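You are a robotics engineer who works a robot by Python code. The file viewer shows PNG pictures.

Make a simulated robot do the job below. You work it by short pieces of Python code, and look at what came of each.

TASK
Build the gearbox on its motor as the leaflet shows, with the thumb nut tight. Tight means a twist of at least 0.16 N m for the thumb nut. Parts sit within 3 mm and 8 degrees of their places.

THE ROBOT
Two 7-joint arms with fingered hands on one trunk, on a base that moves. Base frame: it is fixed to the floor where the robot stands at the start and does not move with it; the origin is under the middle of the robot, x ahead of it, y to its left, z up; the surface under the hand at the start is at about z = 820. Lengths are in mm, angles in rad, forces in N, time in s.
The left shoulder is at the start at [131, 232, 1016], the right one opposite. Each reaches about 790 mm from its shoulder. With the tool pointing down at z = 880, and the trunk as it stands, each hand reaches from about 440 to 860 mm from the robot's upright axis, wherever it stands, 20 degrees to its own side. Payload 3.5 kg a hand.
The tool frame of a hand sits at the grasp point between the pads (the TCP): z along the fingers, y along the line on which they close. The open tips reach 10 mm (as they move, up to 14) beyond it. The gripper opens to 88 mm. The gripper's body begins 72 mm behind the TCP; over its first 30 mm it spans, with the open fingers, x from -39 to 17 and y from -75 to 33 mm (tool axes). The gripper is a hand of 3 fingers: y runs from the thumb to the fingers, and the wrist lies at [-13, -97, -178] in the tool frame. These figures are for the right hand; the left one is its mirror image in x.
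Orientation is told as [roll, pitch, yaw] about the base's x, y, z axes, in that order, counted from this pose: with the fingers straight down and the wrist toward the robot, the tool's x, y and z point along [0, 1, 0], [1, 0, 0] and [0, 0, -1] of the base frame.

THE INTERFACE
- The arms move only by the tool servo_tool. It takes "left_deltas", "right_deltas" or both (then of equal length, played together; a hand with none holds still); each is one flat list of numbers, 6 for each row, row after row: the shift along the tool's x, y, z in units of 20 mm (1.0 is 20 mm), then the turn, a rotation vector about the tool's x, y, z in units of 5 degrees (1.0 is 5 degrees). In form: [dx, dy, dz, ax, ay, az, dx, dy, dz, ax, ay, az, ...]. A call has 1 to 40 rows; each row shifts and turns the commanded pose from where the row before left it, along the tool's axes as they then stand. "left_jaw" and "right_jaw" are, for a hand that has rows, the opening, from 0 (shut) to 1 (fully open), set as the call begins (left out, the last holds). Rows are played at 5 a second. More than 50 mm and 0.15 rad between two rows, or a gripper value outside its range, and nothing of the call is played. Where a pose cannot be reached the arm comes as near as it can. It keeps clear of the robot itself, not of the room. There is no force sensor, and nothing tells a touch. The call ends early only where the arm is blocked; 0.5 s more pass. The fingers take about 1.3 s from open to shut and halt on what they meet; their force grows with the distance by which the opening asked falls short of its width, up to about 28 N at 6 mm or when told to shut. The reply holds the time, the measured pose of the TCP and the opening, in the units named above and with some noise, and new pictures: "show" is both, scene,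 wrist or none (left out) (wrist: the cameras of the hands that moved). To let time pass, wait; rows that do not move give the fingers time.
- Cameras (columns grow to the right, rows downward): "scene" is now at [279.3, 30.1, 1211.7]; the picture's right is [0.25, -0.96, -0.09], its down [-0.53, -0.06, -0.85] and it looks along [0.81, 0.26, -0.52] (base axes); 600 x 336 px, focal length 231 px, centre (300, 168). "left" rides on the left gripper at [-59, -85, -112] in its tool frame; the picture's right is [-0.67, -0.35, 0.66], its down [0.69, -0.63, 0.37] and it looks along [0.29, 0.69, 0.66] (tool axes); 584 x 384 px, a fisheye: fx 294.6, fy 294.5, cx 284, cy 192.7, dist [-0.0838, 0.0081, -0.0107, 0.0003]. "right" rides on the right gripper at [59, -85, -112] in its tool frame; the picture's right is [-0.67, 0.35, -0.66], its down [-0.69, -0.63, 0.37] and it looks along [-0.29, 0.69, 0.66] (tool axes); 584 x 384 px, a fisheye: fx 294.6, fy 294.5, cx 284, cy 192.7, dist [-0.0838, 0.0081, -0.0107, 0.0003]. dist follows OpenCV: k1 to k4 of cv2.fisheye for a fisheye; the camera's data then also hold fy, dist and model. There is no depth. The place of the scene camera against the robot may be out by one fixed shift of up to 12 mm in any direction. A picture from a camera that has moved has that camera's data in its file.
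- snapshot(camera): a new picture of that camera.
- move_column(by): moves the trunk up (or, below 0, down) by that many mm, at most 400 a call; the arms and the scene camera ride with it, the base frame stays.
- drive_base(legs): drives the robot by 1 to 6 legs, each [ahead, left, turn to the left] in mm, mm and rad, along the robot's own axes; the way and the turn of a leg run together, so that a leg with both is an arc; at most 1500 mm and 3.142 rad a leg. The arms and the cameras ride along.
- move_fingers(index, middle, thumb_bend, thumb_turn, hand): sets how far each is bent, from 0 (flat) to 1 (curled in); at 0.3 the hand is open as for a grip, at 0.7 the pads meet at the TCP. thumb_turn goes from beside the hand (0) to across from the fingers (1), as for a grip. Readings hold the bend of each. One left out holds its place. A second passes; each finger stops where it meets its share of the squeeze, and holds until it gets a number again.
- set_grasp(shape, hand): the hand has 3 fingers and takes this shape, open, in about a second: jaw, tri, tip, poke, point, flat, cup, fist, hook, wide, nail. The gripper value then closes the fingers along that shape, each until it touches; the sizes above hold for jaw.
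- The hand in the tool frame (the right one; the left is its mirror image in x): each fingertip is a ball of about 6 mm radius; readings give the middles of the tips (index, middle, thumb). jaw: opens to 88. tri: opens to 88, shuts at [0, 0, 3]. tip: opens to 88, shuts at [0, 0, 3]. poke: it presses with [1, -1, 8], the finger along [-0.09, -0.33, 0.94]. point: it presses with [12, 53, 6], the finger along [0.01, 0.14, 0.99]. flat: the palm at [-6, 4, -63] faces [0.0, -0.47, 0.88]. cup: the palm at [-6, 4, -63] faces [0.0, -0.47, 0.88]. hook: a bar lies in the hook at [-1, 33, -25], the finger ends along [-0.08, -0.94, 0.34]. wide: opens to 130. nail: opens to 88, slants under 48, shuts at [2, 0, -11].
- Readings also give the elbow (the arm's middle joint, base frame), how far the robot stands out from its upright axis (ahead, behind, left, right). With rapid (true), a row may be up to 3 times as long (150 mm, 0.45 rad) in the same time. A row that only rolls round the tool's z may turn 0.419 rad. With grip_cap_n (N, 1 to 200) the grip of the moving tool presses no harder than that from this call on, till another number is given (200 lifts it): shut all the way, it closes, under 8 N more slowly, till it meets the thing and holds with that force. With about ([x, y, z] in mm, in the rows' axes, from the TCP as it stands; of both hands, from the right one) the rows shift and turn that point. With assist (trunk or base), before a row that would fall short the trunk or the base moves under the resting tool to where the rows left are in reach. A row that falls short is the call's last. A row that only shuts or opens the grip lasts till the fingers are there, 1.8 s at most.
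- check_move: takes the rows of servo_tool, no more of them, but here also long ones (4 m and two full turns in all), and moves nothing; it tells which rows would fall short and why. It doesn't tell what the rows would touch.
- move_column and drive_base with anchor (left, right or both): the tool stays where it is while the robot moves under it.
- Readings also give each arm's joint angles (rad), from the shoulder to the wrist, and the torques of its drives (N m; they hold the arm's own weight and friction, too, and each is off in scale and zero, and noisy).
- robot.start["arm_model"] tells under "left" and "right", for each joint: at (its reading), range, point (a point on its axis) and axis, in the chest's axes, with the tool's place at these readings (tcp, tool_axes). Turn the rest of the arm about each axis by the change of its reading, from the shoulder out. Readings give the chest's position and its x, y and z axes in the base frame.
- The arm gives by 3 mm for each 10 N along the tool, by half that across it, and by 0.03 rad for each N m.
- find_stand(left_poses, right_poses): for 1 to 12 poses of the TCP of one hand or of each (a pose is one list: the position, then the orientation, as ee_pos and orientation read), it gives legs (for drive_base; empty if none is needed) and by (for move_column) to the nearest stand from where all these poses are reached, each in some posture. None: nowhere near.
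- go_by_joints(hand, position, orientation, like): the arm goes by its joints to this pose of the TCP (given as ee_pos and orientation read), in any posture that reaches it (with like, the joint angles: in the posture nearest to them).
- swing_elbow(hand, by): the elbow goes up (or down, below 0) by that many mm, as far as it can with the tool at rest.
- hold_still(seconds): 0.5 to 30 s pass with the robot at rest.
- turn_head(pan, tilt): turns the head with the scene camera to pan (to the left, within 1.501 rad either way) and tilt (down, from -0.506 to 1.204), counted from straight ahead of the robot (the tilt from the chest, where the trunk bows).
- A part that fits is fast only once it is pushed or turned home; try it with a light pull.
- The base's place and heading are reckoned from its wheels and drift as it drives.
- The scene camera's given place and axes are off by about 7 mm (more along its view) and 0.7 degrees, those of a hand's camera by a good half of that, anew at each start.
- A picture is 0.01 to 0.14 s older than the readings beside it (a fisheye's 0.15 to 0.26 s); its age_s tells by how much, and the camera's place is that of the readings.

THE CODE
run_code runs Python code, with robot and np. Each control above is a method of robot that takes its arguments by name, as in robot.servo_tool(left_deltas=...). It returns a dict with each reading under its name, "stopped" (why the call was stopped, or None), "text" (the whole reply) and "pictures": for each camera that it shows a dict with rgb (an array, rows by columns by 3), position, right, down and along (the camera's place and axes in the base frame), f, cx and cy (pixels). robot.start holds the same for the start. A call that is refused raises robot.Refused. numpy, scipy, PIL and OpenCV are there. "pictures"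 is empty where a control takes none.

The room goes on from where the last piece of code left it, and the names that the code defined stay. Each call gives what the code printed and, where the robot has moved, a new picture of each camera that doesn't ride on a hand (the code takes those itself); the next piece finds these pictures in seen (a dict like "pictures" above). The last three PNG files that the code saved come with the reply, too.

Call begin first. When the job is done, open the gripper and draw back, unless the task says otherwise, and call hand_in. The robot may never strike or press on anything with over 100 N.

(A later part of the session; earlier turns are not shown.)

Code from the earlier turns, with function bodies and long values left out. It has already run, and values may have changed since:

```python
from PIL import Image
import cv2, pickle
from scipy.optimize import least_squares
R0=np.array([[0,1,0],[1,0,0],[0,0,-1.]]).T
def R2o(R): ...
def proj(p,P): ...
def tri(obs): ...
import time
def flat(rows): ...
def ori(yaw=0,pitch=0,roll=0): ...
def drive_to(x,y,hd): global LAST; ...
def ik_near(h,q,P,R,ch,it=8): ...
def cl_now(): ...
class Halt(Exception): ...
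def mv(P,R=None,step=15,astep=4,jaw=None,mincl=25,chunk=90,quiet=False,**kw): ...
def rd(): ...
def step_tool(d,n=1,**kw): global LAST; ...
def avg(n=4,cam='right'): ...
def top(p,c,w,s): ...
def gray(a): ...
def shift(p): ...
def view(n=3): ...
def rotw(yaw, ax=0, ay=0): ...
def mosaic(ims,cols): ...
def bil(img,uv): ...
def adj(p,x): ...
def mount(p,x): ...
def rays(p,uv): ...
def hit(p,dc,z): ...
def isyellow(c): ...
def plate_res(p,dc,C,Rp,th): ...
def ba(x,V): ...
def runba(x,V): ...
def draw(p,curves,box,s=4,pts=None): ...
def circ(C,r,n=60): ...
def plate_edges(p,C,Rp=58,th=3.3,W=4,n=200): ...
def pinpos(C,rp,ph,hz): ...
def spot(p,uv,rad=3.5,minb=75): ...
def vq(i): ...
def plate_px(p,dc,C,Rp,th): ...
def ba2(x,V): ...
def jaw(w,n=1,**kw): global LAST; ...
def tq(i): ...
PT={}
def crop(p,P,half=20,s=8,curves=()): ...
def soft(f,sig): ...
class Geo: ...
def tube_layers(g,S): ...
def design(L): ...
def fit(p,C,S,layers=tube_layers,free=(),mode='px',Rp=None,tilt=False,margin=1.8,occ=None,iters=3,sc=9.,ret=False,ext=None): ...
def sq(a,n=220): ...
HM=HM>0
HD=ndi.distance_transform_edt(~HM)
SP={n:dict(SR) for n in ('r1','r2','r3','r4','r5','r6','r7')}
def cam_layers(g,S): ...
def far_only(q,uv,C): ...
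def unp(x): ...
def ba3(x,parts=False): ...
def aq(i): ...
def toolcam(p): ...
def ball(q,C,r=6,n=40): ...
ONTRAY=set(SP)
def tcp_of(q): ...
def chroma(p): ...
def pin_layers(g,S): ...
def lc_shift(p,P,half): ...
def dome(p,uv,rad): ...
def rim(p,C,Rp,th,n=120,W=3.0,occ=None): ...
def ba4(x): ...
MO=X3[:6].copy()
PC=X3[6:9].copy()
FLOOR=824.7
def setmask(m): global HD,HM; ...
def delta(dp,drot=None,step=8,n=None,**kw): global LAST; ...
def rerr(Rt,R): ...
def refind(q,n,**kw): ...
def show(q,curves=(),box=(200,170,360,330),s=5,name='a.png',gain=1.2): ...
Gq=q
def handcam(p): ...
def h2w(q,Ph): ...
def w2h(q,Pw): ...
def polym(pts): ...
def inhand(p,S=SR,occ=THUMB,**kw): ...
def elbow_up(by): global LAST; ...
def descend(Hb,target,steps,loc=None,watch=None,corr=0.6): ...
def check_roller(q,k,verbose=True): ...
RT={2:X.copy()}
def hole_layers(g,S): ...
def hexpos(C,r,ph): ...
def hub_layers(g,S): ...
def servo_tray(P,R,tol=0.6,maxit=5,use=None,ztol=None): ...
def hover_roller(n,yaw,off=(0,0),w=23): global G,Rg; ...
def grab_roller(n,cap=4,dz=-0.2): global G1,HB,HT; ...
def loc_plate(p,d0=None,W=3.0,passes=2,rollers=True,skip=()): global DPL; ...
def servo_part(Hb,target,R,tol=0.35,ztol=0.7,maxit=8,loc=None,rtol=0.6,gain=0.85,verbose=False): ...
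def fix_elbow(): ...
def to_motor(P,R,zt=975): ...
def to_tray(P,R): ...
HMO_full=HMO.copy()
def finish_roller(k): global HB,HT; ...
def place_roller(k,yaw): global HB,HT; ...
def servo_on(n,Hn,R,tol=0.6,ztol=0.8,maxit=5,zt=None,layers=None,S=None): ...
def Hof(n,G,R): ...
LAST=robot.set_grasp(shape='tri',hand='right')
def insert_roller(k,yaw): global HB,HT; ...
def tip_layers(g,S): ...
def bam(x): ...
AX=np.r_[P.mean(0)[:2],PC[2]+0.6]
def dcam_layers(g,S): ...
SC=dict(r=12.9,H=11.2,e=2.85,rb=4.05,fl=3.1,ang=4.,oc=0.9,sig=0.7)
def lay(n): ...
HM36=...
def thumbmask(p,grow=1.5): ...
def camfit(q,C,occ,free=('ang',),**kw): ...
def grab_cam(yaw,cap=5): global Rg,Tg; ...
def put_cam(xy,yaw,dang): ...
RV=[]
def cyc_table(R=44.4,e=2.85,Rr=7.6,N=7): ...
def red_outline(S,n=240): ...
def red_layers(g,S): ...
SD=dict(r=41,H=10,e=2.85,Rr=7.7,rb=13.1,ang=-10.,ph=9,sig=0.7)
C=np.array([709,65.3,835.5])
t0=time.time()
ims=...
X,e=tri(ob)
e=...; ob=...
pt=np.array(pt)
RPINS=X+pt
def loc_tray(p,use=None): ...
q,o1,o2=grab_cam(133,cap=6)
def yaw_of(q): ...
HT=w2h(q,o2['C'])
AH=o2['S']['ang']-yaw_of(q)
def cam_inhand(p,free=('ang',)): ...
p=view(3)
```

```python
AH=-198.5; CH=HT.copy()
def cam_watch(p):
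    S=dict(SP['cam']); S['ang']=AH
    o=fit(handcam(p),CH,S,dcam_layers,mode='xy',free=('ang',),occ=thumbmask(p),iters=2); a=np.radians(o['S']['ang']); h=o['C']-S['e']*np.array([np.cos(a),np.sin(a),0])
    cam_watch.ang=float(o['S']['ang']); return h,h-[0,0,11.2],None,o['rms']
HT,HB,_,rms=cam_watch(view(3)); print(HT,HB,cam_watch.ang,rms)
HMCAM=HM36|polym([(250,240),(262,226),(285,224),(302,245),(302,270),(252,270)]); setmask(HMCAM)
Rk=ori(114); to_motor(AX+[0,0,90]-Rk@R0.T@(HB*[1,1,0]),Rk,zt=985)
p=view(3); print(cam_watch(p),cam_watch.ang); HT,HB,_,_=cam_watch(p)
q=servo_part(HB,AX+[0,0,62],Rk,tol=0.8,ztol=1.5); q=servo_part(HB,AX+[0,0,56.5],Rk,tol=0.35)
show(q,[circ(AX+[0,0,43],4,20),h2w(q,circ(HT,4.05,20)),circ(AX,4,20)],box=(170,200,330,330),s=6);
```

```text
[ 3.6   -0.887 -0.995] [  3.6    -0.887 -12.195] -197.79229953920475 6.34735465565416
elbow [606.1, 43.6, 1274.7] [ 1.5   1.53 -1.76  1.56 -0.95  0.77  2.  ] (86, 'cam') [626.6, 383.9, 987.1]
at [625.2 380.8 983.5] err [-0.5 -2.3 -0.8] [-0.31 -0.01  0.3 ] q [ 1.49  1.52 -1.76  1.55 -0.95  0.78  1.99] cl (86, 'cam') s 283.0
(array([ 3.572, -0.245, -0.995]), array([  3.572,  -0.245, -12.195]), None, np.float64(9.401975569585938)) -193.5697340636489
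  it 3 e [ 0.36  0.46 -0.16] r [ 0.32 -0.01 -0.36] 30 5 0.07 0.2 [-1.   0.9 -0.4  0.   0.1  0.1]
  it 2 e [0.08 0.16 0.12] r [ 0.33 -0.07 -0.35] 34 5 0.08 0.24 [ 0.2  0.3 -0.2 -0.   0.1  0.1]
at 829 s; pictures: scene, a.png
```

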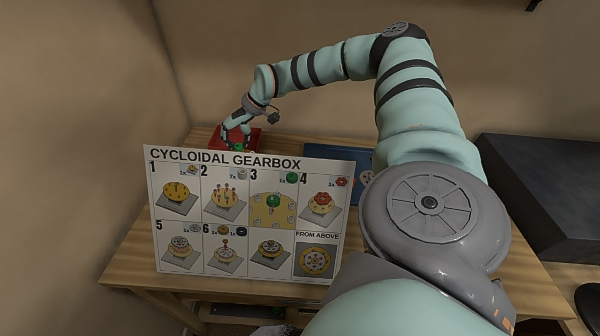

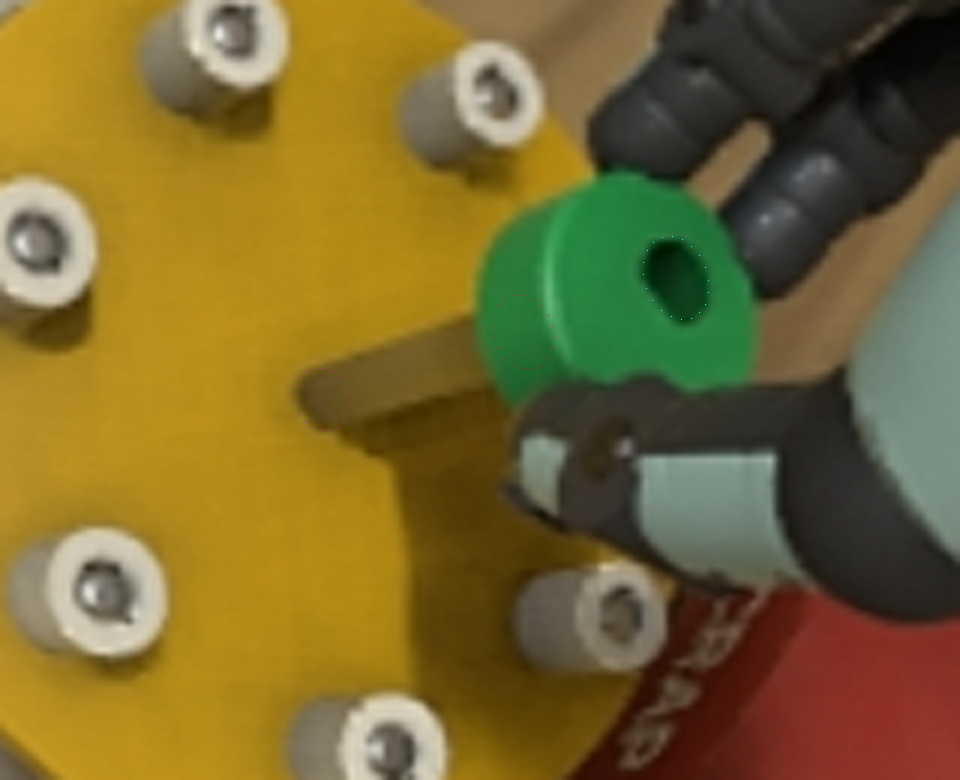

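```python
Rk=ori(112.7); q=servo_part(HB,AX+[0,0,55.5],Rk,tol=0.35,rtol=0.4); print(cam_watch(q),cam_watch.ang)
def w2(p):
    r=cam_watch(p); print('   ang %.1f'%cam_watch.ang,end=''); return r
q=descend(HB,AX,[2.5,2,2,2,2,1.5,1.5,1.5,1.5],watch=w2)
show(q,[h2w(q,circ(HT,4.05,20)),circ(AX,4,20)],box=(190,200,330,320),s=6);
```

```text
it 6 e [ 0.12 -0.12 -0.19] r [-0.15 -0.26 -0.2 ] 38 5 0.06 0.15 [-0.6 -0.3  0.5 -0.   0.   0.1]
(array([ 2.645, -0.355, -0.995]), array([  2.645,  -0.355, -12.195]), None, np.float64(8.515955929344829)) -194.16836271627017
   ang -192.9  left [  0.24   0.47 -52.45] inhand [-0.93  0.1   0.  ] [-0.93  0.1   0.  ] rms 9 tq [ 5.2 -1.   0.2 -0. ] 40 5
   ang -193.6  left [  0.09  -0.56 -50.74] inhand [-1.02  0.05  0.  ] [-1.02  0.05  0.  ] rms 9 tq [ 5.2 -0.8  0.2 -0.2] 41 5
   ang -193.8  left [  0.37  -0.37 -48.5 ] inhand [-1.02  0.1   0.  ] [-1.02  0.1   0.  ] rms 9 tq [ 5.  -0.9  0.2 -0.2] 41 5
   ang -189.6  left [ -0.35  -0.3  -46.4 ] inhand [-1.15  0.24  0.  ] [-1.15  0.24  0.  ] rms 9 tq [ 5.5 -1.   0.2 -0.1] 39 5
   ang -191.3  left [  0.3   -0.28 -45.31] inhand [-1.23  0.48  0.  ] [-1.23  0.48  0.  ] rms 9 tq [ 5.8 -0.8  0.2 -0.1] 38 5
shifted
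at 841 s; pictures: scene, a.png
```

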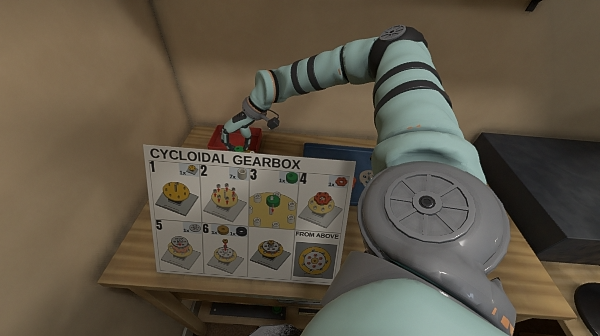

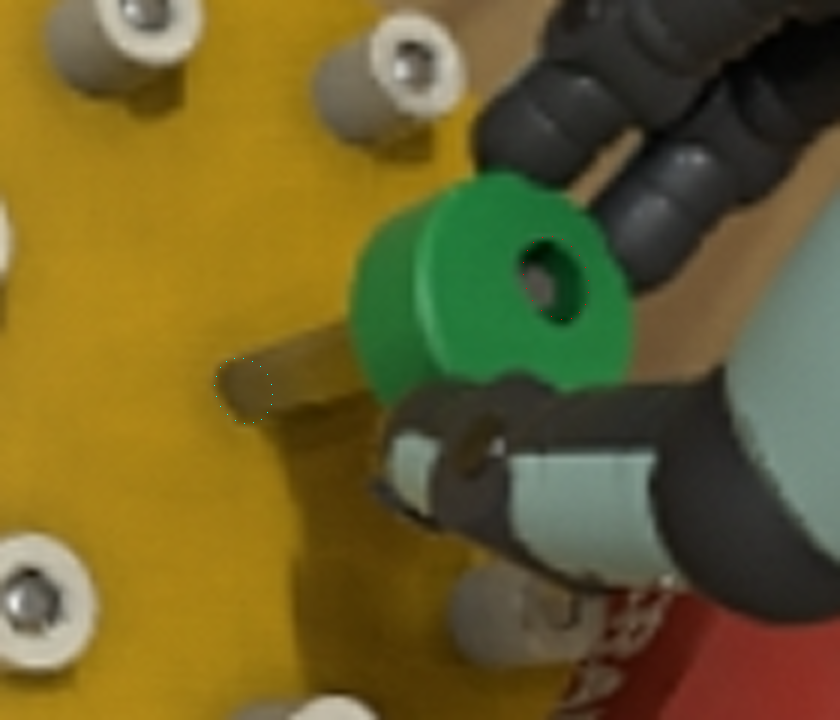

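```python
p=view(6); q=loc_plate(p); t,b,_,rms=cam_watch(p); print(t,cam_watch.ang,yaw_of(q),h2w(q,t)-AX)
def camtop(q,Ct,ang):
    im=np.clip(top(q,Ct,36,16)*1.4,0,255).astype(np.uint8).copy()
    for r_ in (4.05,): cv2.circle(im,(288,288),int(r_*16),(255,0,0),1)
    u=np.array([np.cos(np.radians(ang)),np.sin(np.radians(ang))]); c=2.85*u
    for r_ in (11.7,): cv2.circle(im,(int(288-c[1]*16),int(288-c[0]*16)),int(r_*16),(255,255,255),1)
    return im
o=fit(Gq if 0 else RV[0],PT['cam'],dict(SP['cam'],ang=-66.3),dcam_layers,mode='xy')
hc=o['C']-2.85*np.array([np.cos(np.radians(-66.3)),np.sin(np.radians(-66.3)),0])
mosaic([camtop(q,h2w(q,t),-84.5),camtop(RV[0],hc,-66.3)],2).save('a.png')
```

```text
[ 2.326  0.251 -0.995] -191.35465439436427 112.81886371658425 [-0.208 -1.061 56.51 ]
at 842 s; pictures: scene, a.png
```

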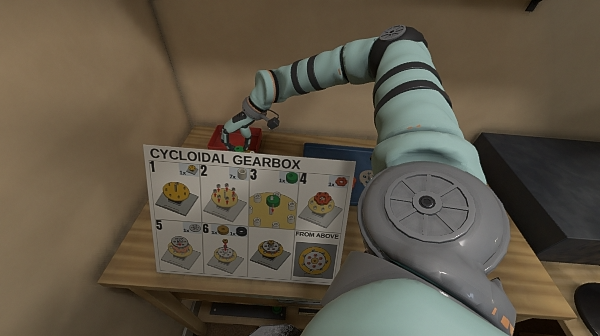

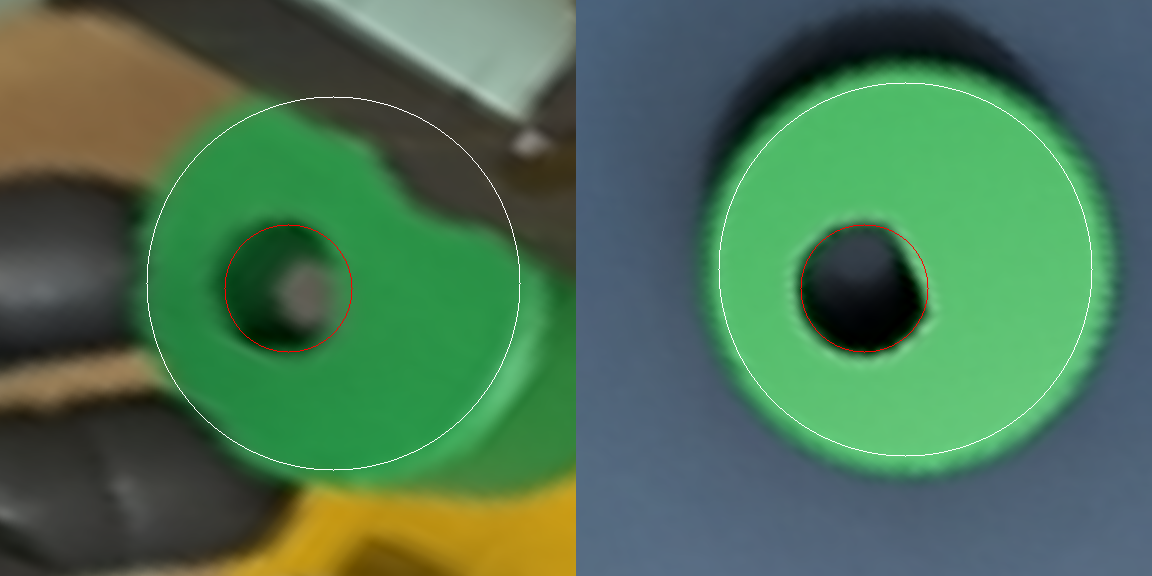

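```python
def cam_watch2(p):
    S=dict(SP['cam']); S['ang']=-196; hc=handcam(p); occ=thumbmask(p).copy()
    uv=proj(hc,HB+[0,0,11.2]); U,V=np.meshgrid(np.arange(584),np.arange(384)); occ|=np.hypot(U-uv[0],V-uv[1])<11
    o=fit(hc,CH,S,dcam_layers,mode='xy',occ=occ,iters=2); h=o['C']-2.85*np.array([np.cos(np.radians(-196)),np.sin(np.radians(-196)),0])
    return h,h-[0,0,11.2],None,o['rms']
HT,HB,_,rms=cam_watch2(p); print(HT,rms,h2w(q,HB)-AX)
e=AX-h2w(q,HB); delta([e[0]*0.7,e[1]*0.7,0])
q=descend(HB,AX,[1.3]*7,watch=cam_watch2)
show(q,[h2w(q,circ(HT,4.05,20)),circ(AX,4,20)],box=(190,200,330,320),s=6);
```

```text
[ 2.163  0.013 -0.995] 8.57135029525197 [ 0.025 -1.101 45.309]
  left [  0.52   1.07 -43.44] inhand [-0.11 -0.4   0.  ] [-0.11 -0.4   0.  ] rms 9 tq [ 5.  -0.6  0.3 -0.2] 39 4
  left [  0.64   0.91 -43.09] inhand [-0.04 -0.72  0.  ] [-0.04 -0.72  0.  ] rms 9 tq [ 4.8 -0.7  0.2 -0.5] 40 4
  left [  0.1    0.72 -42.51] inhand [ 0.53 -0.79  0.  ] [ 0.53 -0.79  0.  ] rms 11 tq [ 4.6 -1.2  0.1 -0.6] 42 4
  left [  0.37   0.7  -41.82] inhand [ 0.94 -1.33  0.  ] [ 0.94 -1.33  0.  ] rms 10 tq [ 4.2 -0.7  0.1 -0.4] 40 4
shifted
at 846 s; pictures: scene, a.png
```

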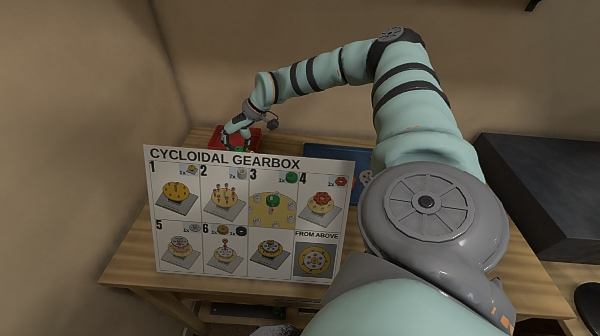

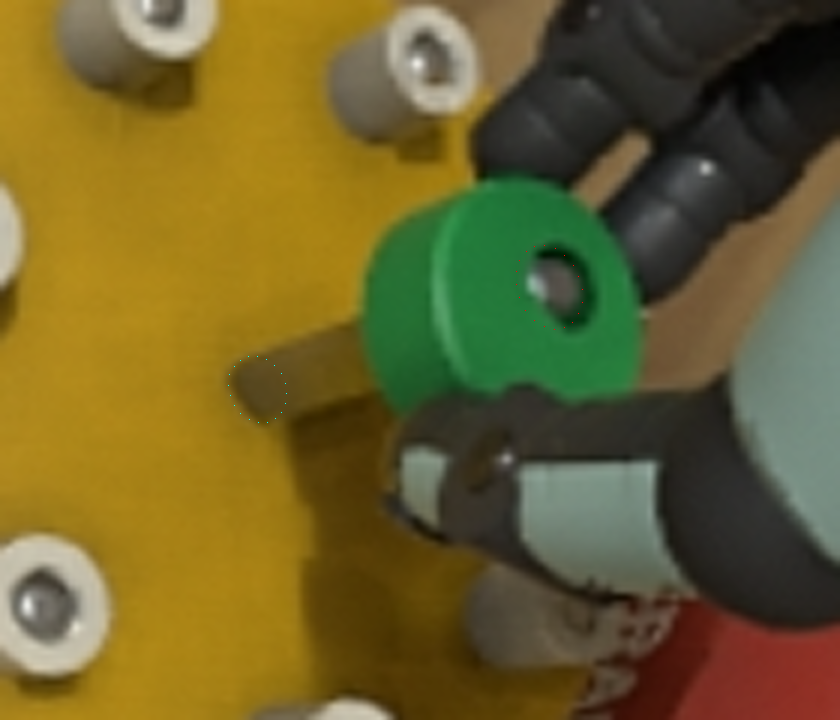

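```python
p=view(6); q=loc_plate(p)
def camtop2(q,z):
    im=np.clip(top(q,AX+[0,0,z],36,14)*1.4,0,255).astype(np.uint8).copy(); cv2.circle(im,(252,252),int(4.05*14),(255,0,0),1)
    c=2.85*np.array([np.cos(np.radians(-84.5)),np.sin(np.radians(-84.5))]); cv2.circle(im,(int(252-c[1]*14),int(252-c[0]*14)),int(11.7*14),(255,255,255),1); return im
ims=[camtop2(q,54.3)]
def turn_about(q,deg,P=None,dz=0,n=None,dxy=(0,0)):
    """turn the hand about the vertical through P (plate map frame)"""
    global LAST
    T,Rt=tcp_of(q); a=Rt.T@((np.r_[(AX if P is None else P)[:2],T[2]])-T); n=n or int(max(1,np.ceil(abs(deg)/1.5)))
    sh=Rt.T@np.array([dxy[0],dxy[1],dz])/20/n
    LAST=robot.servo_tool(right_deltas=flat([list(sh)+list(Rt.T@np.array([0,0,deg/5/n]))]*n),about=[float(v) for v in a])
    if LAST['stopped']: raise Halt(LAST['stopped'])
def cam_state(tag=''):
    p=view(2); q=loc_plate(p); t,b,_,rms=cam_watch2(p); print(tag,'yaw %.1f'%yaw_of(q),'hand z',np.round(h2w(q,HB)-AX,2),'shift',np.round(t-HT,2)[:2],'rms %.0f'%rms,np.round(LAST['right_joint torques'],1)); return q,t
q,t=cam_state('start')
for d in (-3,-3,-3):
    turn_about(q,d); q,t=cam_state()
    if (h2w(q,HB)-AX)[2]<40.8: break
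ims.append(camtop2(q,54.3)); mosaic(ims,2).save('a.png')
```

```text
start yaw 112.8 hand z [-0.37 -0.68 41.82] shift [ 0.94 -1.32] rms 10 [10.4  3.9  5.3 -0.5  0.1 -0.4 -0.1]
 yaw 110.1 hand z [ 0.66 -0.22 40.08] shift [ 1.12 -0.3 ] rms 11 [11.8  4.4  6.5 -1.   0.2 -0.6 -0. ]
at 848 s; pictures: scene, a.png
```

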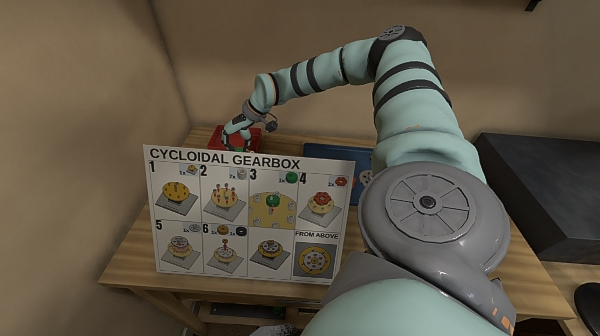

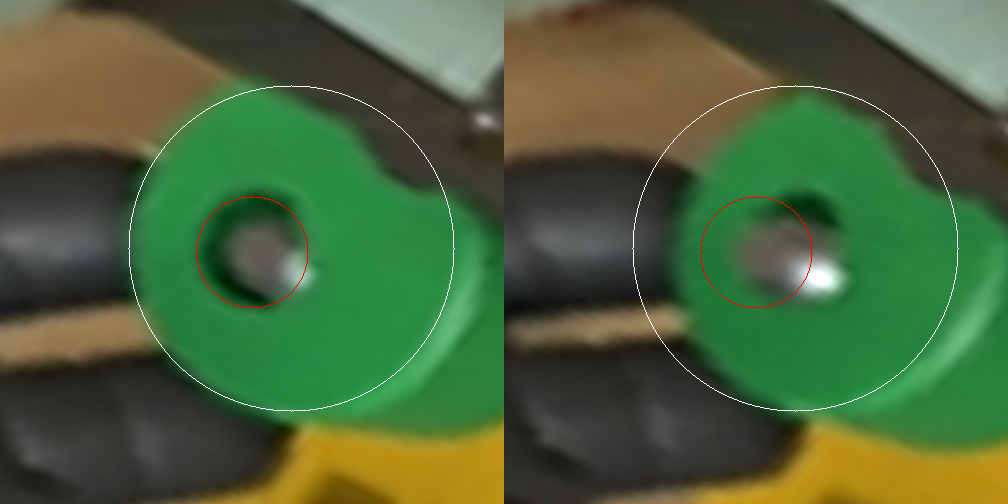

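```python
HT0=HT.copy()
def cam_watch2(p):
    S=dict(SP['cam']); S['ang']=-196; hc=handcam(p); occ=thumbmask(p).copy()
    U,V=np.meshgrid(np.arange(584),np.arange(384))
    for z in (0,6,12,18):
        uv=proj(hc,HB+[0,0,11.2+z]); occ|=np.hypot(U-uv[0],V-uv[1])<11
    o=fit(hc,CH,S,dcam_layers,mode='xy',occ=occ,iters=2); h=o['C']-2.85*np.array([np.cos(np.radians(-196)),np.sin(np.radians(-196)),0])
    return h,h-[0,0,11.2],None,o['rms']
q,t=cam_state(); HT=t.copy(); HB=HB+[0.4,0,0.6]
q=descend(HB,AX,[1.5,1.5,2,2,3],watch=cam_watch2)
show(q,[circ(AX,4,20)],box=(190,200,330,320),s=6);
```

```text
yaw 110.1 hand z [ 0.59 -0.23 40.01] shift [ 1.24 -0.27] rms 12 [12.   4.4  6.5 -0.7  0.3 -0.6 -0.1]
  left [ -0.38  -0.18 -39.7 ] inhand [ 0.09 -0.06  0.  ] [ 0.93 -0.33 -0.6 ] rms 12 tq [ 4.4 -0.9  0.2 -0.6] 46 5
  left [ -0.12  -0.14 -38.36] inhand [ 0.05 -0.24  0.  ] [ 0.89 -0.51 -0.6 ] rms 11 tq [ 4.5 -1.   0.2 -0.6] 48 4
  left [  0.17  -0.02 -36.58] inhand [-0.48 -0.14  0.  ] [ 0.37 -0.41 -0.6 ] rms 11 tq [ 4.6 -0.8  0.2 -0.6] 45 4
  left [ -0.01  -0.01 -34.27] inhand [-0.87  0.13  0.  ] [-0.03 -0.14 -0.6 ] rms 9 tq [ 4.7 -1.5  0.1 -0.7] 48 4
  left [ -0.13  -0.09 -31.54] inhand [-1.31  0.35  0.  ] [-0.46  0.08 -0.6 ] rms 7 tq [ 4.8 -1.4  0.2 -0.7] 47 3
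shifted
at 854 s; pictures: scene, a.png
```

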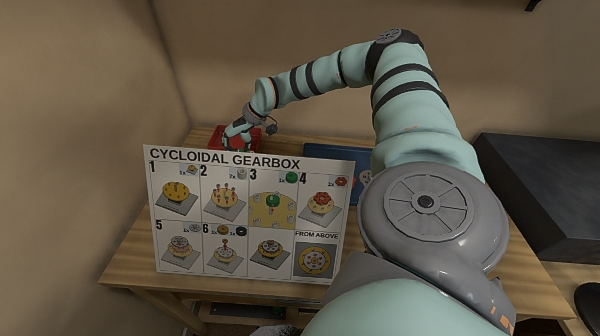

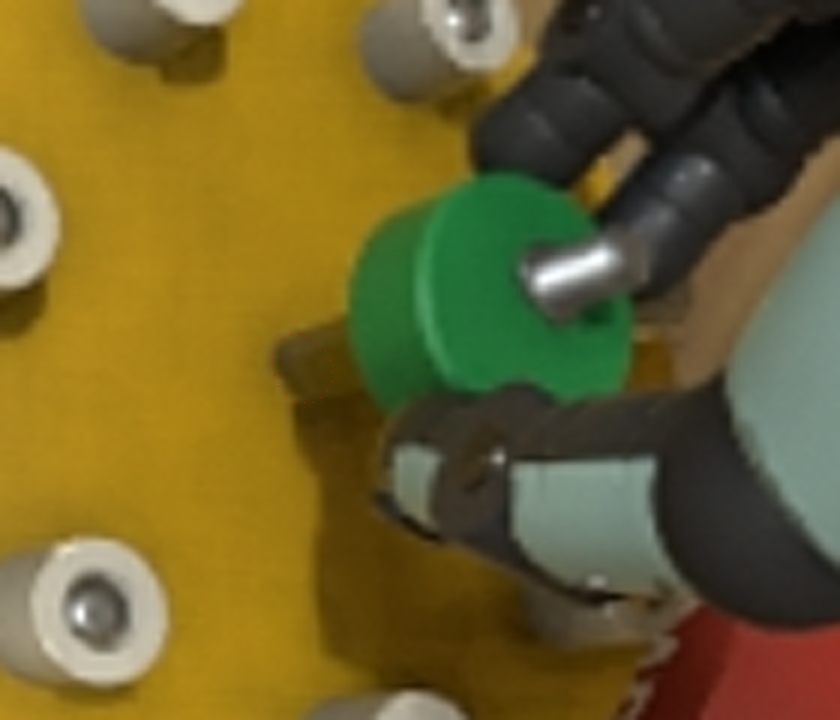

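```python
HT,HB,_,_=cam_watch2(q); HB=np.array([2.3,0.0,-12.0])
q=descend(HB,AX,[4,4,5,5,5,4,2.5],watch=cam_watch2); print(cl_now())
a=show(q,[circ(AX,4,20)],box=(190,180,350,340),s=4,name=None)
if q['e'][2]>-3.5:
    jaw(33,n=3); delta([0,0,30],step=5); delta([0,0,40]); setmask(HM36); mv(AX+ori(112)@np.array([-25,0,-78]),ori(112))
    p=view(3); q=loc_plate(p)
    ecc=np.array([np.cos(np.radians(-84.5)),np.sin(np.radians(-84.5)),0]); CC=AX+2.85*ecc
    b=show(q,[circ(CC+[0,0,11.2],11.7),circ(CC,12.7)],box=(120,180,280,340),s=4,name=None); mosaic([a,b],2).save('a.png')
else: Image.fromarray(a).save('a.png')
```

```text
left [ -0.11   0.2  -26.56] inhand [-0.13 -0.05  0.  ] [-0.32  0.05 -0.2 ] rms 6 tq [ 4.6 -1.1  0.2 -0.6] 49 3
  left [  0.13   0.3  -22.37] inhand [-0.12 -0.34  0.  ] [-0.31 -0.24 -0.2 ] rms 7 tq [ 4.7 -0.6  0.3 -0.5] 48 3
  left [ -0.04   0.34 -18.17] inhand [ 0.02 -0.22  0.  ] [-0.18 -0.12 -0.2 ] rms 7 tq [ 5.  -0.9  0.2 -0.5] 49 3
  left [ -0.42   0.26 -11.84] inhand [0.17 0.1  0.  ] [-0.03  0.19 -0.2 ] rms 6 tq [ 5.8 -1.4  0.1 -0.7] 46 3
  left [ 0.08  0.43 -6.73] inhand [ 0.06 -0.35  0.  ] [-0.13 -0.25 -0.2 ] rms 5 tq [ 5.2 -0.9  0.2 -0.4] 48 2
  left [ 0.11  0.42 -2.77] inhand [ 0.4  -0.37  0.  ] [ 0.2  -0.28 -0.2 ] rms 5 tq [ 4.8 -0.7  0.3 -0.4] 48 2
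  left [ 0.18  0.08 -1.05] inhand [ 0.39 -0.53  0.  ] [ 0.19 -0.44 -0.2 ] rms 6 tq [ 5.1 -0.2  0.4 -0.5] 46 2
(83, 'cam')
at [647.8 393.5 972.9] err [-0.4 -2.6  0.6] [-0.35  0.41 -0.16] q [ 1.44  1.46 -1.73  1.42 -0.91  0.8   1.94] cl (104, 'cam') s 283.0
at 870 s; pictures: scene, a.png
```

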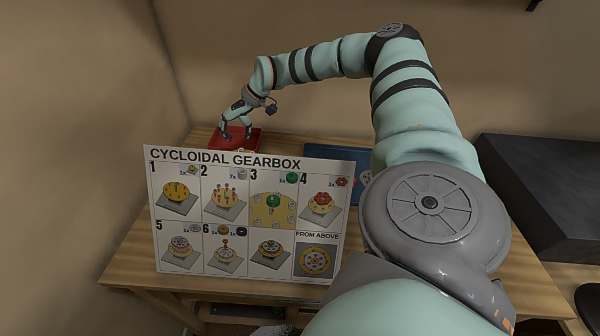

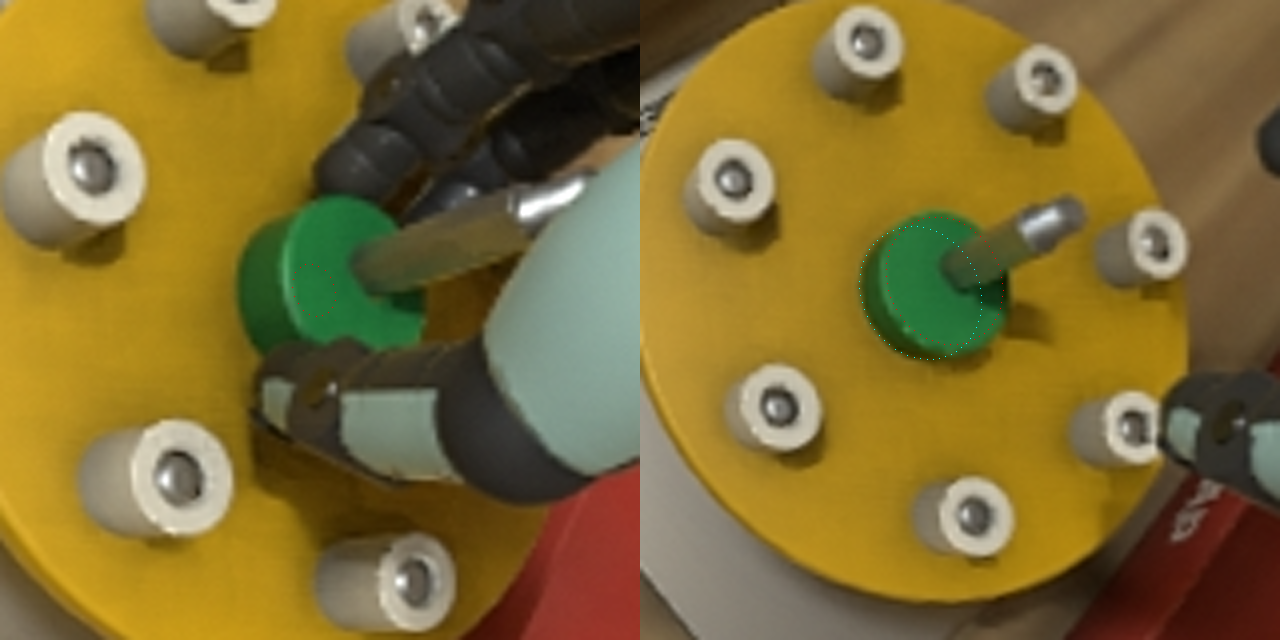

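```python
def shaftmask(q,z0=8,z1=56,r=5.2):
    m=np.zeros((384,584),np.uint8); pts=proj(q,np.vstack([circ(AX+[0,0,z0],r,12),circ(AX+[0,0,z1],r,12)]))
    cv2.fillConvexPoly(m,cv2.convexHull(np.round(pts).astype(np.int32)),1); return m>0
KV=[q]
for off,yaw in [((-55,60,80),130),((-25,-55,75),110)]:
    mv(PC+ori(yaw)@np.array([off[0],off[1],-off[2]]),ori(yaw),quiet=True); fix_elbow(); KV.append(loc_plate(view(3)))
ob=[]
for k_ in KV:
    o=fit(k_,CC+[0,0,11.2],dict(SC,ang=-84.5),dcam_layers,occ=HM|shaftmask(k_)); ob.append((k_,*o['uv'])); print(round(o['rms'],1))
X,e=tri(ob); d=X-AX; print('cam top',d,np.hypot(*d[:2]),np.degrees(np.arctan2(d[1],d[0])),e)
to_tray([735,75,890],ori(88)); setmask(HM36); p=view(3); q=loc_tray(p,ONTRAY-{'hred'})
o=fit(q,PT['red'],SD,red_layers,mode='xy',free=('ang',),occ=HM,iters=2); print(q['ob'],o['C']-PT['red'],o['S']['ang'],o['rms'])
```

```text
6.7
9.7
6.7
cam top [ 0.531 -3.402 12.223] 3.443080956432529 -81.12403421058647 [array([-0.1,  0. ]), array([0.1, 0.2]), array([-0.1, -0.2])]
at [734.7  75.9 889.8] err [-0.3  0.9 -0.2] [ 0.06 -0.   -0.22] q [ 0.89  1.96 -1.89  1.56  0.13  0.66  0.94] cl (153, 'cam') s 283.0
{'h2': 0.06, 'ring': 0.01, 'h1': 0.13} [0.121 0.116 0.   ] -9.610566690901313 5.70401695819028
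at 885 s; pictures: scene
```

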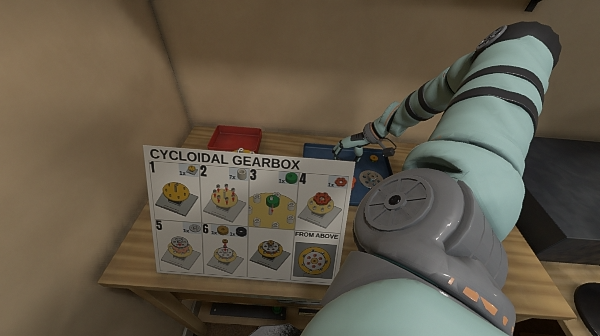

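```python
CC=AX+[0.4,-3.1,0]; ONTRAY.discard('hred')
HM80=HMO_full|polym([(284,186),(284,206),(300,222),(325,222),(330,170)])|polym([(228,305),(246,285),(300,262),(300,330),(232,340)])
setmask(HM80); Rg=ori(80.4); n='red'; SP['red']=SD
G=np.r_[PT['red'][:2],FLOOR+13.0]+Rg@np.array([0,0.7,0])
mv(G+[0,0,40],Rg,jaw=81/88)
def servo_red(Gz,tol=0.6,ztol=0.8,maxit=4):
    for i in range(maxit+1):
        p=view(2); q=loc_tray(p); o=fit(q,PT['red'],SD,red_layers,mode='xyz',occ=HM,iters=2); T,Rt=tcp_of(q); e=o['C']+(Gz-PT['red'])-T; r=rerr(Rt,Rg)
        if o['rms']>14 or np.linalg.norm(o['C']-PT['red'])>3: raise Halt('red disc not as mapped %s %s'%(o['C']-PT['red'],o['rms']))
        if (np.linalg.norm(e[:2])<tol and abs(e[2])<ztol) or i==maxit: print('  servo',i,np.round(e,2),np.round(r,2),q['nob'],np.round(o['C']-PT['red'],2),'rms %.0f'%o['rms']); return q
        delta(e*0.9,r*0.8 if np.linalg.norm(r)>0.5 else None)
q=servo_red(G+[0,0,18],ztol=1.5); a=show(q,[PT['red']+red_outline(SD)],box=(180,140,400,360),s=3,name=None)
q=servo_red(G,ztol=0.5); b=show(q,[PT['red']+red_outline(SD)],box=(180,140,400,360),s=3,name=None); mosaic([a,b],2).save('a.png'); print(q['tips'])
```

```text
at [708.7  65.7 877.9] err [-0.2 -0.2  0.2] [ 0.17 -0.03  0.22] q [ 0.89  2.   -1.96  1.72  0.43  0.49  0.8 ] cl (131, 'cam') s 283.0
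  servo 2 [0.51 0.21 0.03] [-0.13 -0.07 -0.31] 1 [ 0.34  0.27 -0.26] rms 6
  servo 2 [ 0.    0.23 -0.25] [-0.13 -0.16 -0.15] 1 [ 0.24  0.4  -0.52] rms 5
[[  7.6  46.    2.9]
 [ -6.9  46.2   3.1]
 [  0.1 -47.    2.2]]
at 892 s; pictures: scene, a.png
```

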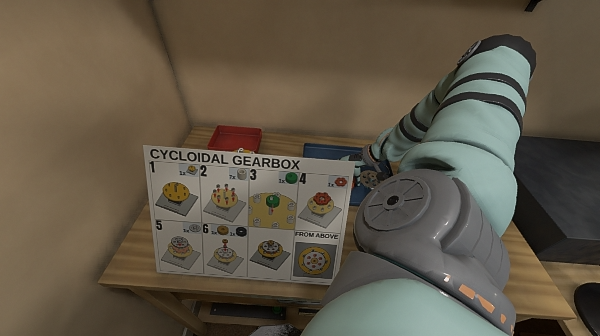

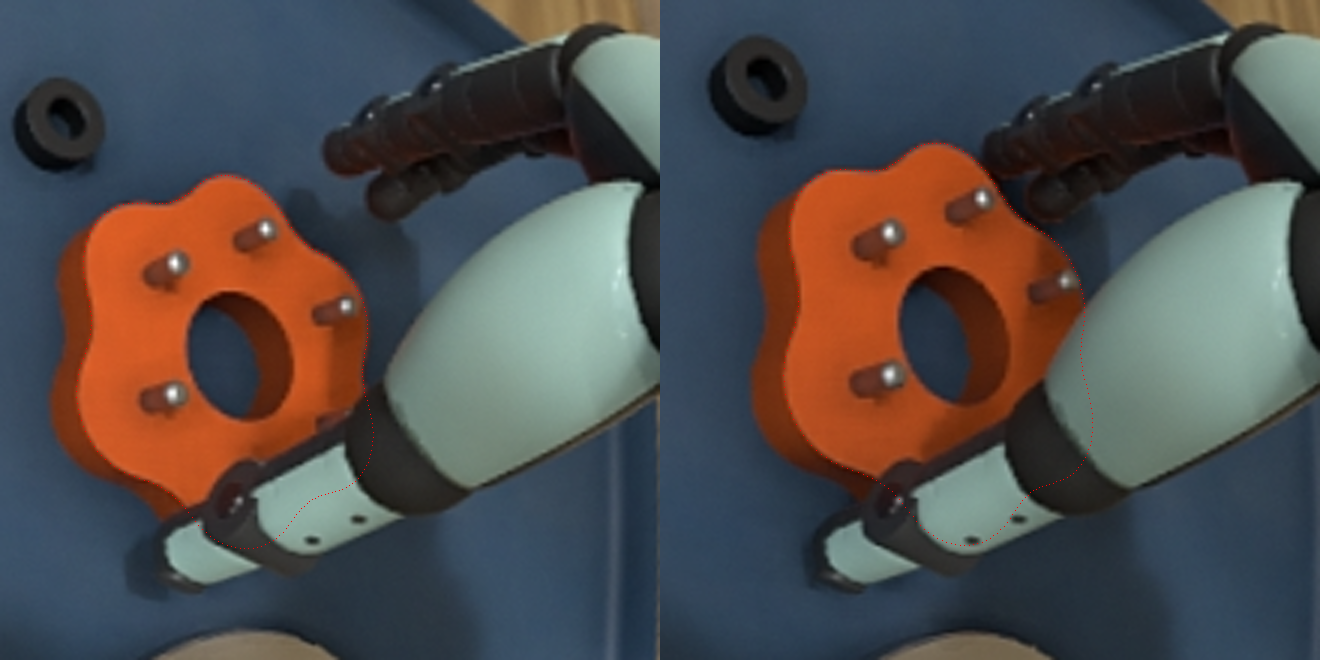

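```python
jaw(0,grip_cap_n=10); p=view(3); q=loc_tray(p); print(p['w'],p['tips'])
HMR=HM80|polym([(275,200),(286,184),(330,165),(325,230),(300,230)])|polym([(226,312),(236,290),(256,278),(300,250),(310,320),(236,332)])
RH=w2h(q,PT['red']); RA=SD['ang']-yaw_of(q)
def red_inhand(p,occ=None,tilt=True,iters=2):
    return fit(handcam(p),RH,dict(SD,ang=RA),red_layers,mode='xyz',free=('ang',),occ=HMR if occ is None else occ,tilt=tilt,iters=iters)
o=red_inhand(p); print(RH,RA,'->',o['C'],o['S']['ang'],o['R'][:,2],o['rms']); a=show(handcam(p),[o['C']+red_outline(o['S'])@o['R'].T],box=(180,140,400,360),s=3,name=None)
delta([0,0,5],step=2); p=view(3); o=red_inhand(p); print('lifted',o['C'],o['S']['ang'],o['R'][:,2],o['rms'],p['w'])
b=show(handcam(p),[o['C']+red_outline(o['S'])@o['R'].T],box=(180,140,400,360),s=3,name=None); mosaic([a,b],2).save('a.png')
```

```text
65.2 [[  7.3  38.2   3.9]
 [ -6.4  38.    3.5]
 [  0.7 -37.4   2.7]]
[-1.182  0.173 -1.061] -90.07160646083534 -> [-0.602  0.024 -1.349] -90.02018572374452 [ 0.005 -0.     1.   ] 4.632835200246343
lifted [-0.852  0.246 -1.494] -90.0988899675997 [ 0.005 -0.029  1.   ] 4.902343004218598 64.4
at 895 s; pictures: scene, a.png
```

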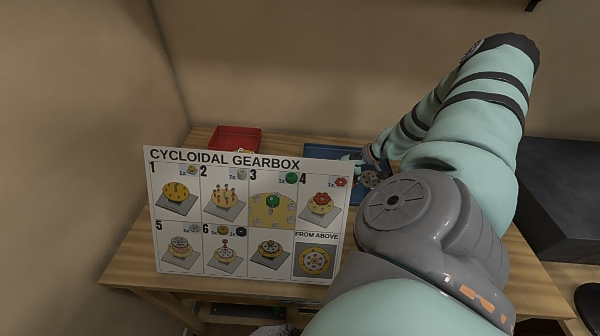

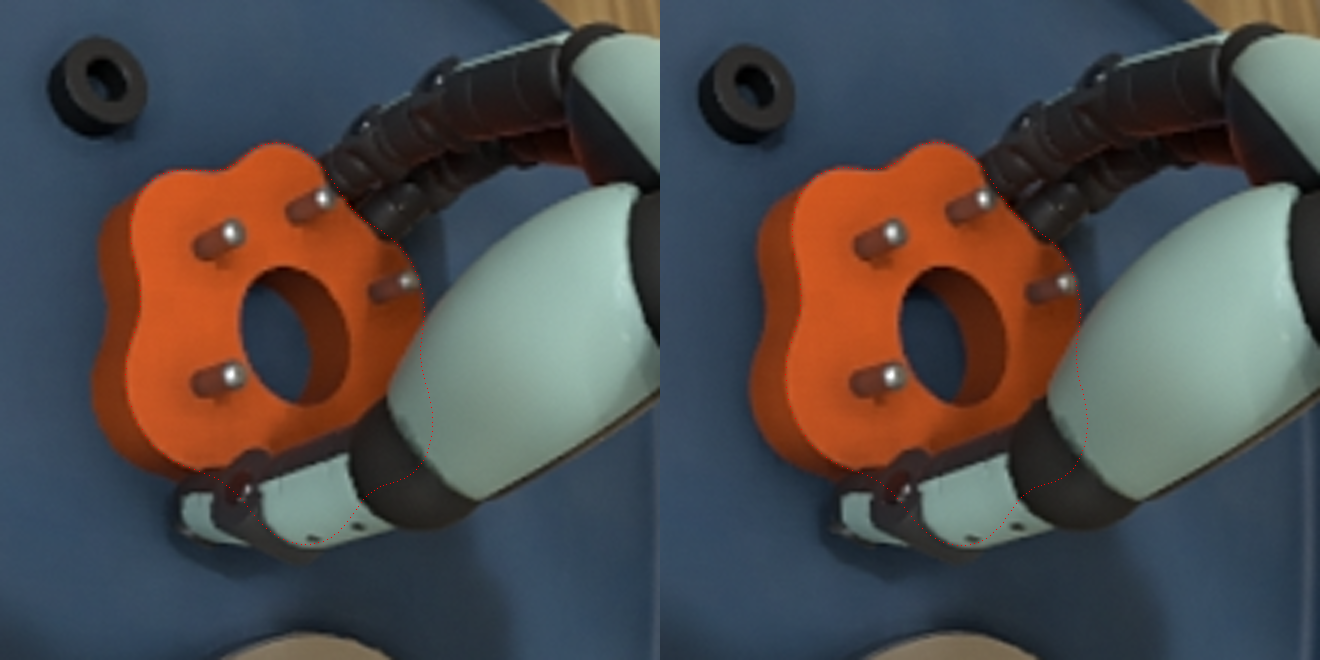

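```python
RH=o['C'].copy(); RA=float(o['S']['ang']); Rk=ori(95.4)
delta([0,0,25],step=6); to_motor(CC+[0,0,80],Rk,zt=985)
def redmask(p,o):
    hc=handcam(p); m=np.zeros((384,584),np.uint8)
    pts=np.vstack([o['C']+red_outline(o['S'],60)@o['R'].T*1.03+[0,0,z] for z in (1,-12.5)])
    cv2.fillConvexPoly(m,cv2.convexHull(np.round(proj(hc,pts)).astype(np.int32)),1); return m>0
p=view(3); o=red_inhand(p); print(o['C'],o['S']['ang'],o['R'][:,2],o['rms'],p['w'])
setmask(HMR|redmask(p,o)); q=loc_plate(p); print(q['d'],q['nrim'],q['nob'],q['err'],q['perr'])
im=draw(q,[h2w(q,o['C']+red_outline(o['S'])@o['R'].T),np.array([RT[k] for k in range(7)])],(90,130,380,384),3.5,q['rimpts']); Image.fromarray(im).save('a.png')
```

```text
at [624.5 384.6 974.8] err [-0.9  1.   0.5] [ 0.07 -0.11 -0.  ] q [ 1.48  1.56 -1.75  1.7  -1.35  0.55  2.74] cl (52, 'cam') s 283.0
[-0.598 -0.18  -2.137] -89.7084703891083 [-0.002  0.003  1.   ] 6.251909964059978 65.0
[-2.323 -0.2   -0.132 -0.001 -0.    -0.066] 22 3 0.07278507933244319 0.2623661986493744
at 907 s; pictures: scene, a.png
```

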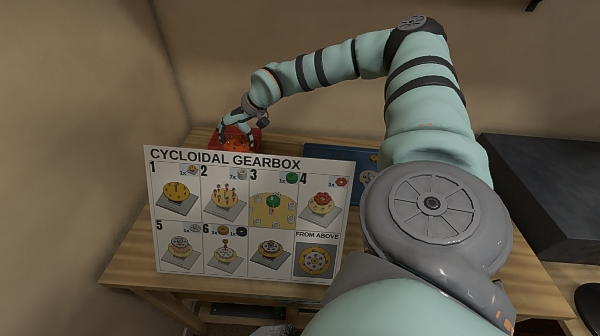

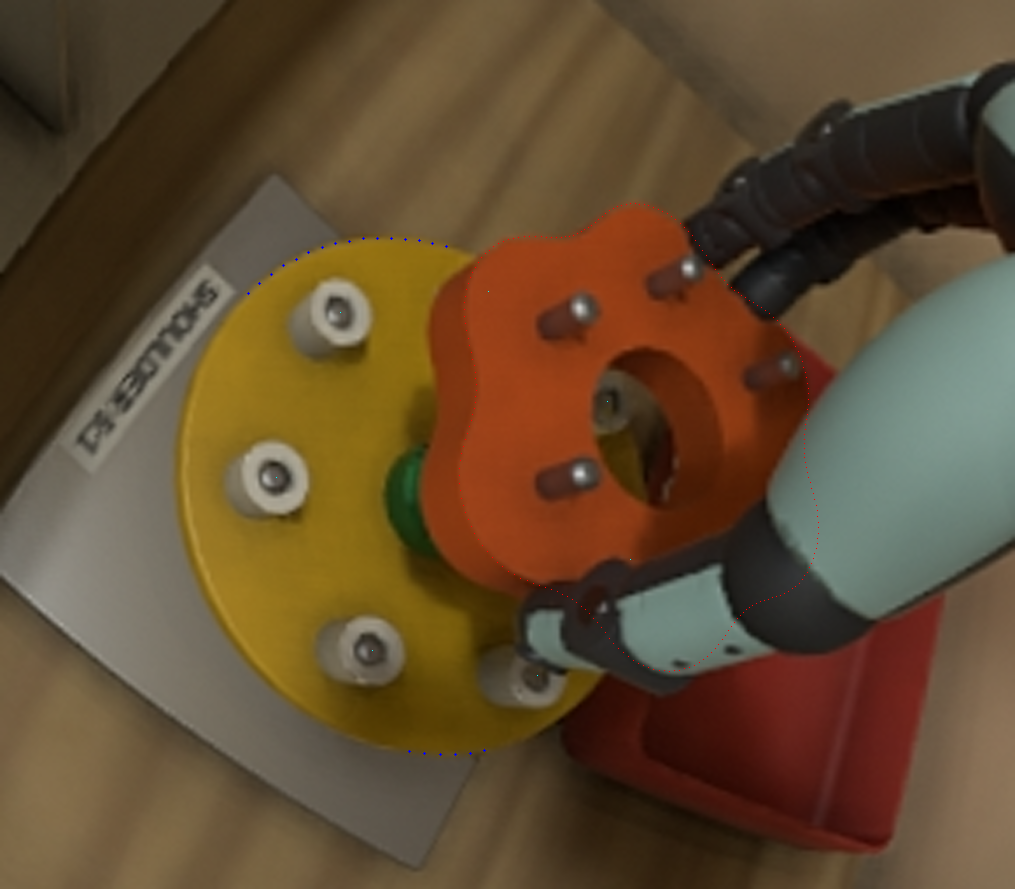

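```python
def red_step(z,tol=0.35,ztol=0.7,maxit=7,ret=False):
    global RH,RA
    for i in range(maxit+1):
        p=view(2); q=loc_plate(p); sm=shaftmask(q,8,56,5.5); o=red_inhand(p,occ=HMR|sm); Hb=o['C']-11.6*o['R'][:,2]
        e=CC+[0,0,z]-h2w(q,Hb); da=(5.4-(o['S']['ang']+yaw_of(q))+30)%60-30; T,Rt=tcp_of(q); nrm=Rt@R0.T@o['R'][:,2]
        done=(np.linalg.norm(e[:2])<tol and abs(e[2])<ztol and abs(da)<0.5) or i==maxit
        if done or i==0: print(' it',i,'e',np.round(e,2),'da %.2f'%da,'n',np.round(nrm[:2],3),'inhand',np.round(o['C'],2),'rms %.0f'%o['rms'],q['nrim'],q['nob'],round(q['perr'],2),np.round(q['d'],1),np.round(LAST['right_joint angles'][4:],2),cl_now())
        if q['nob']+q['nrim']/8<2.5 or o['rms']>14: raise Halt('lost')
        if done: RH=o['C'].copy(); RA=float(o['S']['ang']); q['o']=o; q['e']=e; return q
        delta(e*[0.85,0.85,0.85 if abs(e[2])>ztol*.6 else 0],[0,0,da*0.8] if abs(da)>0.4 else None)
RH=o['C'].copy(); RA=float(o['S']['ang'])
q=red_step(58,tol=1.0,ztol=2); q=red_step(35,tol=0.8,ztol=2); q=red_step(20,tol=0.5,ztol=1.0); q=red_step(15.8)
show(q,[h2w(q,q['o']['C']+red_outline(q['o']['S'])@q['o']['R'].T),np.array([RT[k] for k in range(7)])],box=(130,130,380,384),s=3.5);
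```

```text
it 0 e [ 1.16  0.5  -9.25] da -0.33 n [-0.006 -0.005] inhand [-0.5  -0.21 -2.29] rms 6 22 3 0.19 [-2.3  0.  -0.3  0.   0.  -0.1] [-1.35  0.55  2.74] (52, 'cam')
 it 1 e [-0.12  0.18 -0.71] da -0.35 n [-0.004 -0.003] inhand [-0.46 -0.24 -2.41] rms 6 23 3 0.12 [-2.7  1.1  0.3  0.   0.   0. ] [-1.34  0.53  2.73] (52, 'cam')
 it 0 e [ -0.58   0.55 -23.28] da -0.43 n [-0.002 -0.003] inhand [-0.4  -0.28 -2.49] rms 6 22 3 0.15 [-2.3  0.8 -0.   0.   0.  -0. ] [-1.34  0.53  2.73] (52, 'cam')
 it 3 e [ 0.12 -0.38 -0.26] da -0.42 n [-0.005 -0.004] inhand [-0.52  0.06 -2.28] rms 10 27 1 0.12 [-0.2  1.7 -0.1 -0.   0.  -0. ] [-1.29  0.49  2.68] (53, 'cam')
 it 0 e [  0.09  -0.32 -15.13] da -0.47 n [-0.006 -0.001] inhand [-0.56  0.09 -2.19] rms 10 31 1 0.14 [-0.1  1.7 -0.3 -0.   0.   0.1] [-1.29  0.49  2.68] (53, 'cam')
 it 7 e [-0.62 -0.71 -0.18] da -0.77 n [0.017 0.009] inhand [-0.78  0.21 -1.76] rms 9 34 1 0.35 [-2.3  0.  -1.6  0.   0.   0.1] [-1.26  0.46  2.65] (58, 'cam')
 it 0 e [-0.67 -0.78 -4.59] da -0.84 n [0.02  0.007] inhand [-0.77  0.2  -1.8 ] rms 10 30 1 0.26 [-2.3 -0.  -1.3  0.   0.   0.1] [-1.26  0.46  2.65] (58, 'cam')
 it 5 e [ 0.22 -0.21 -0.38] da 0.06 n [-0.005  0.014] inhand [-1.14  0.62 -1.19] rms 11 38 0 9 [-0.8  0.4 -0.9  0.1  0.   0.1] [-1.28  0.44  2.68] (58, 'cam')
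at 926 s; pictures: scene, a.png
```

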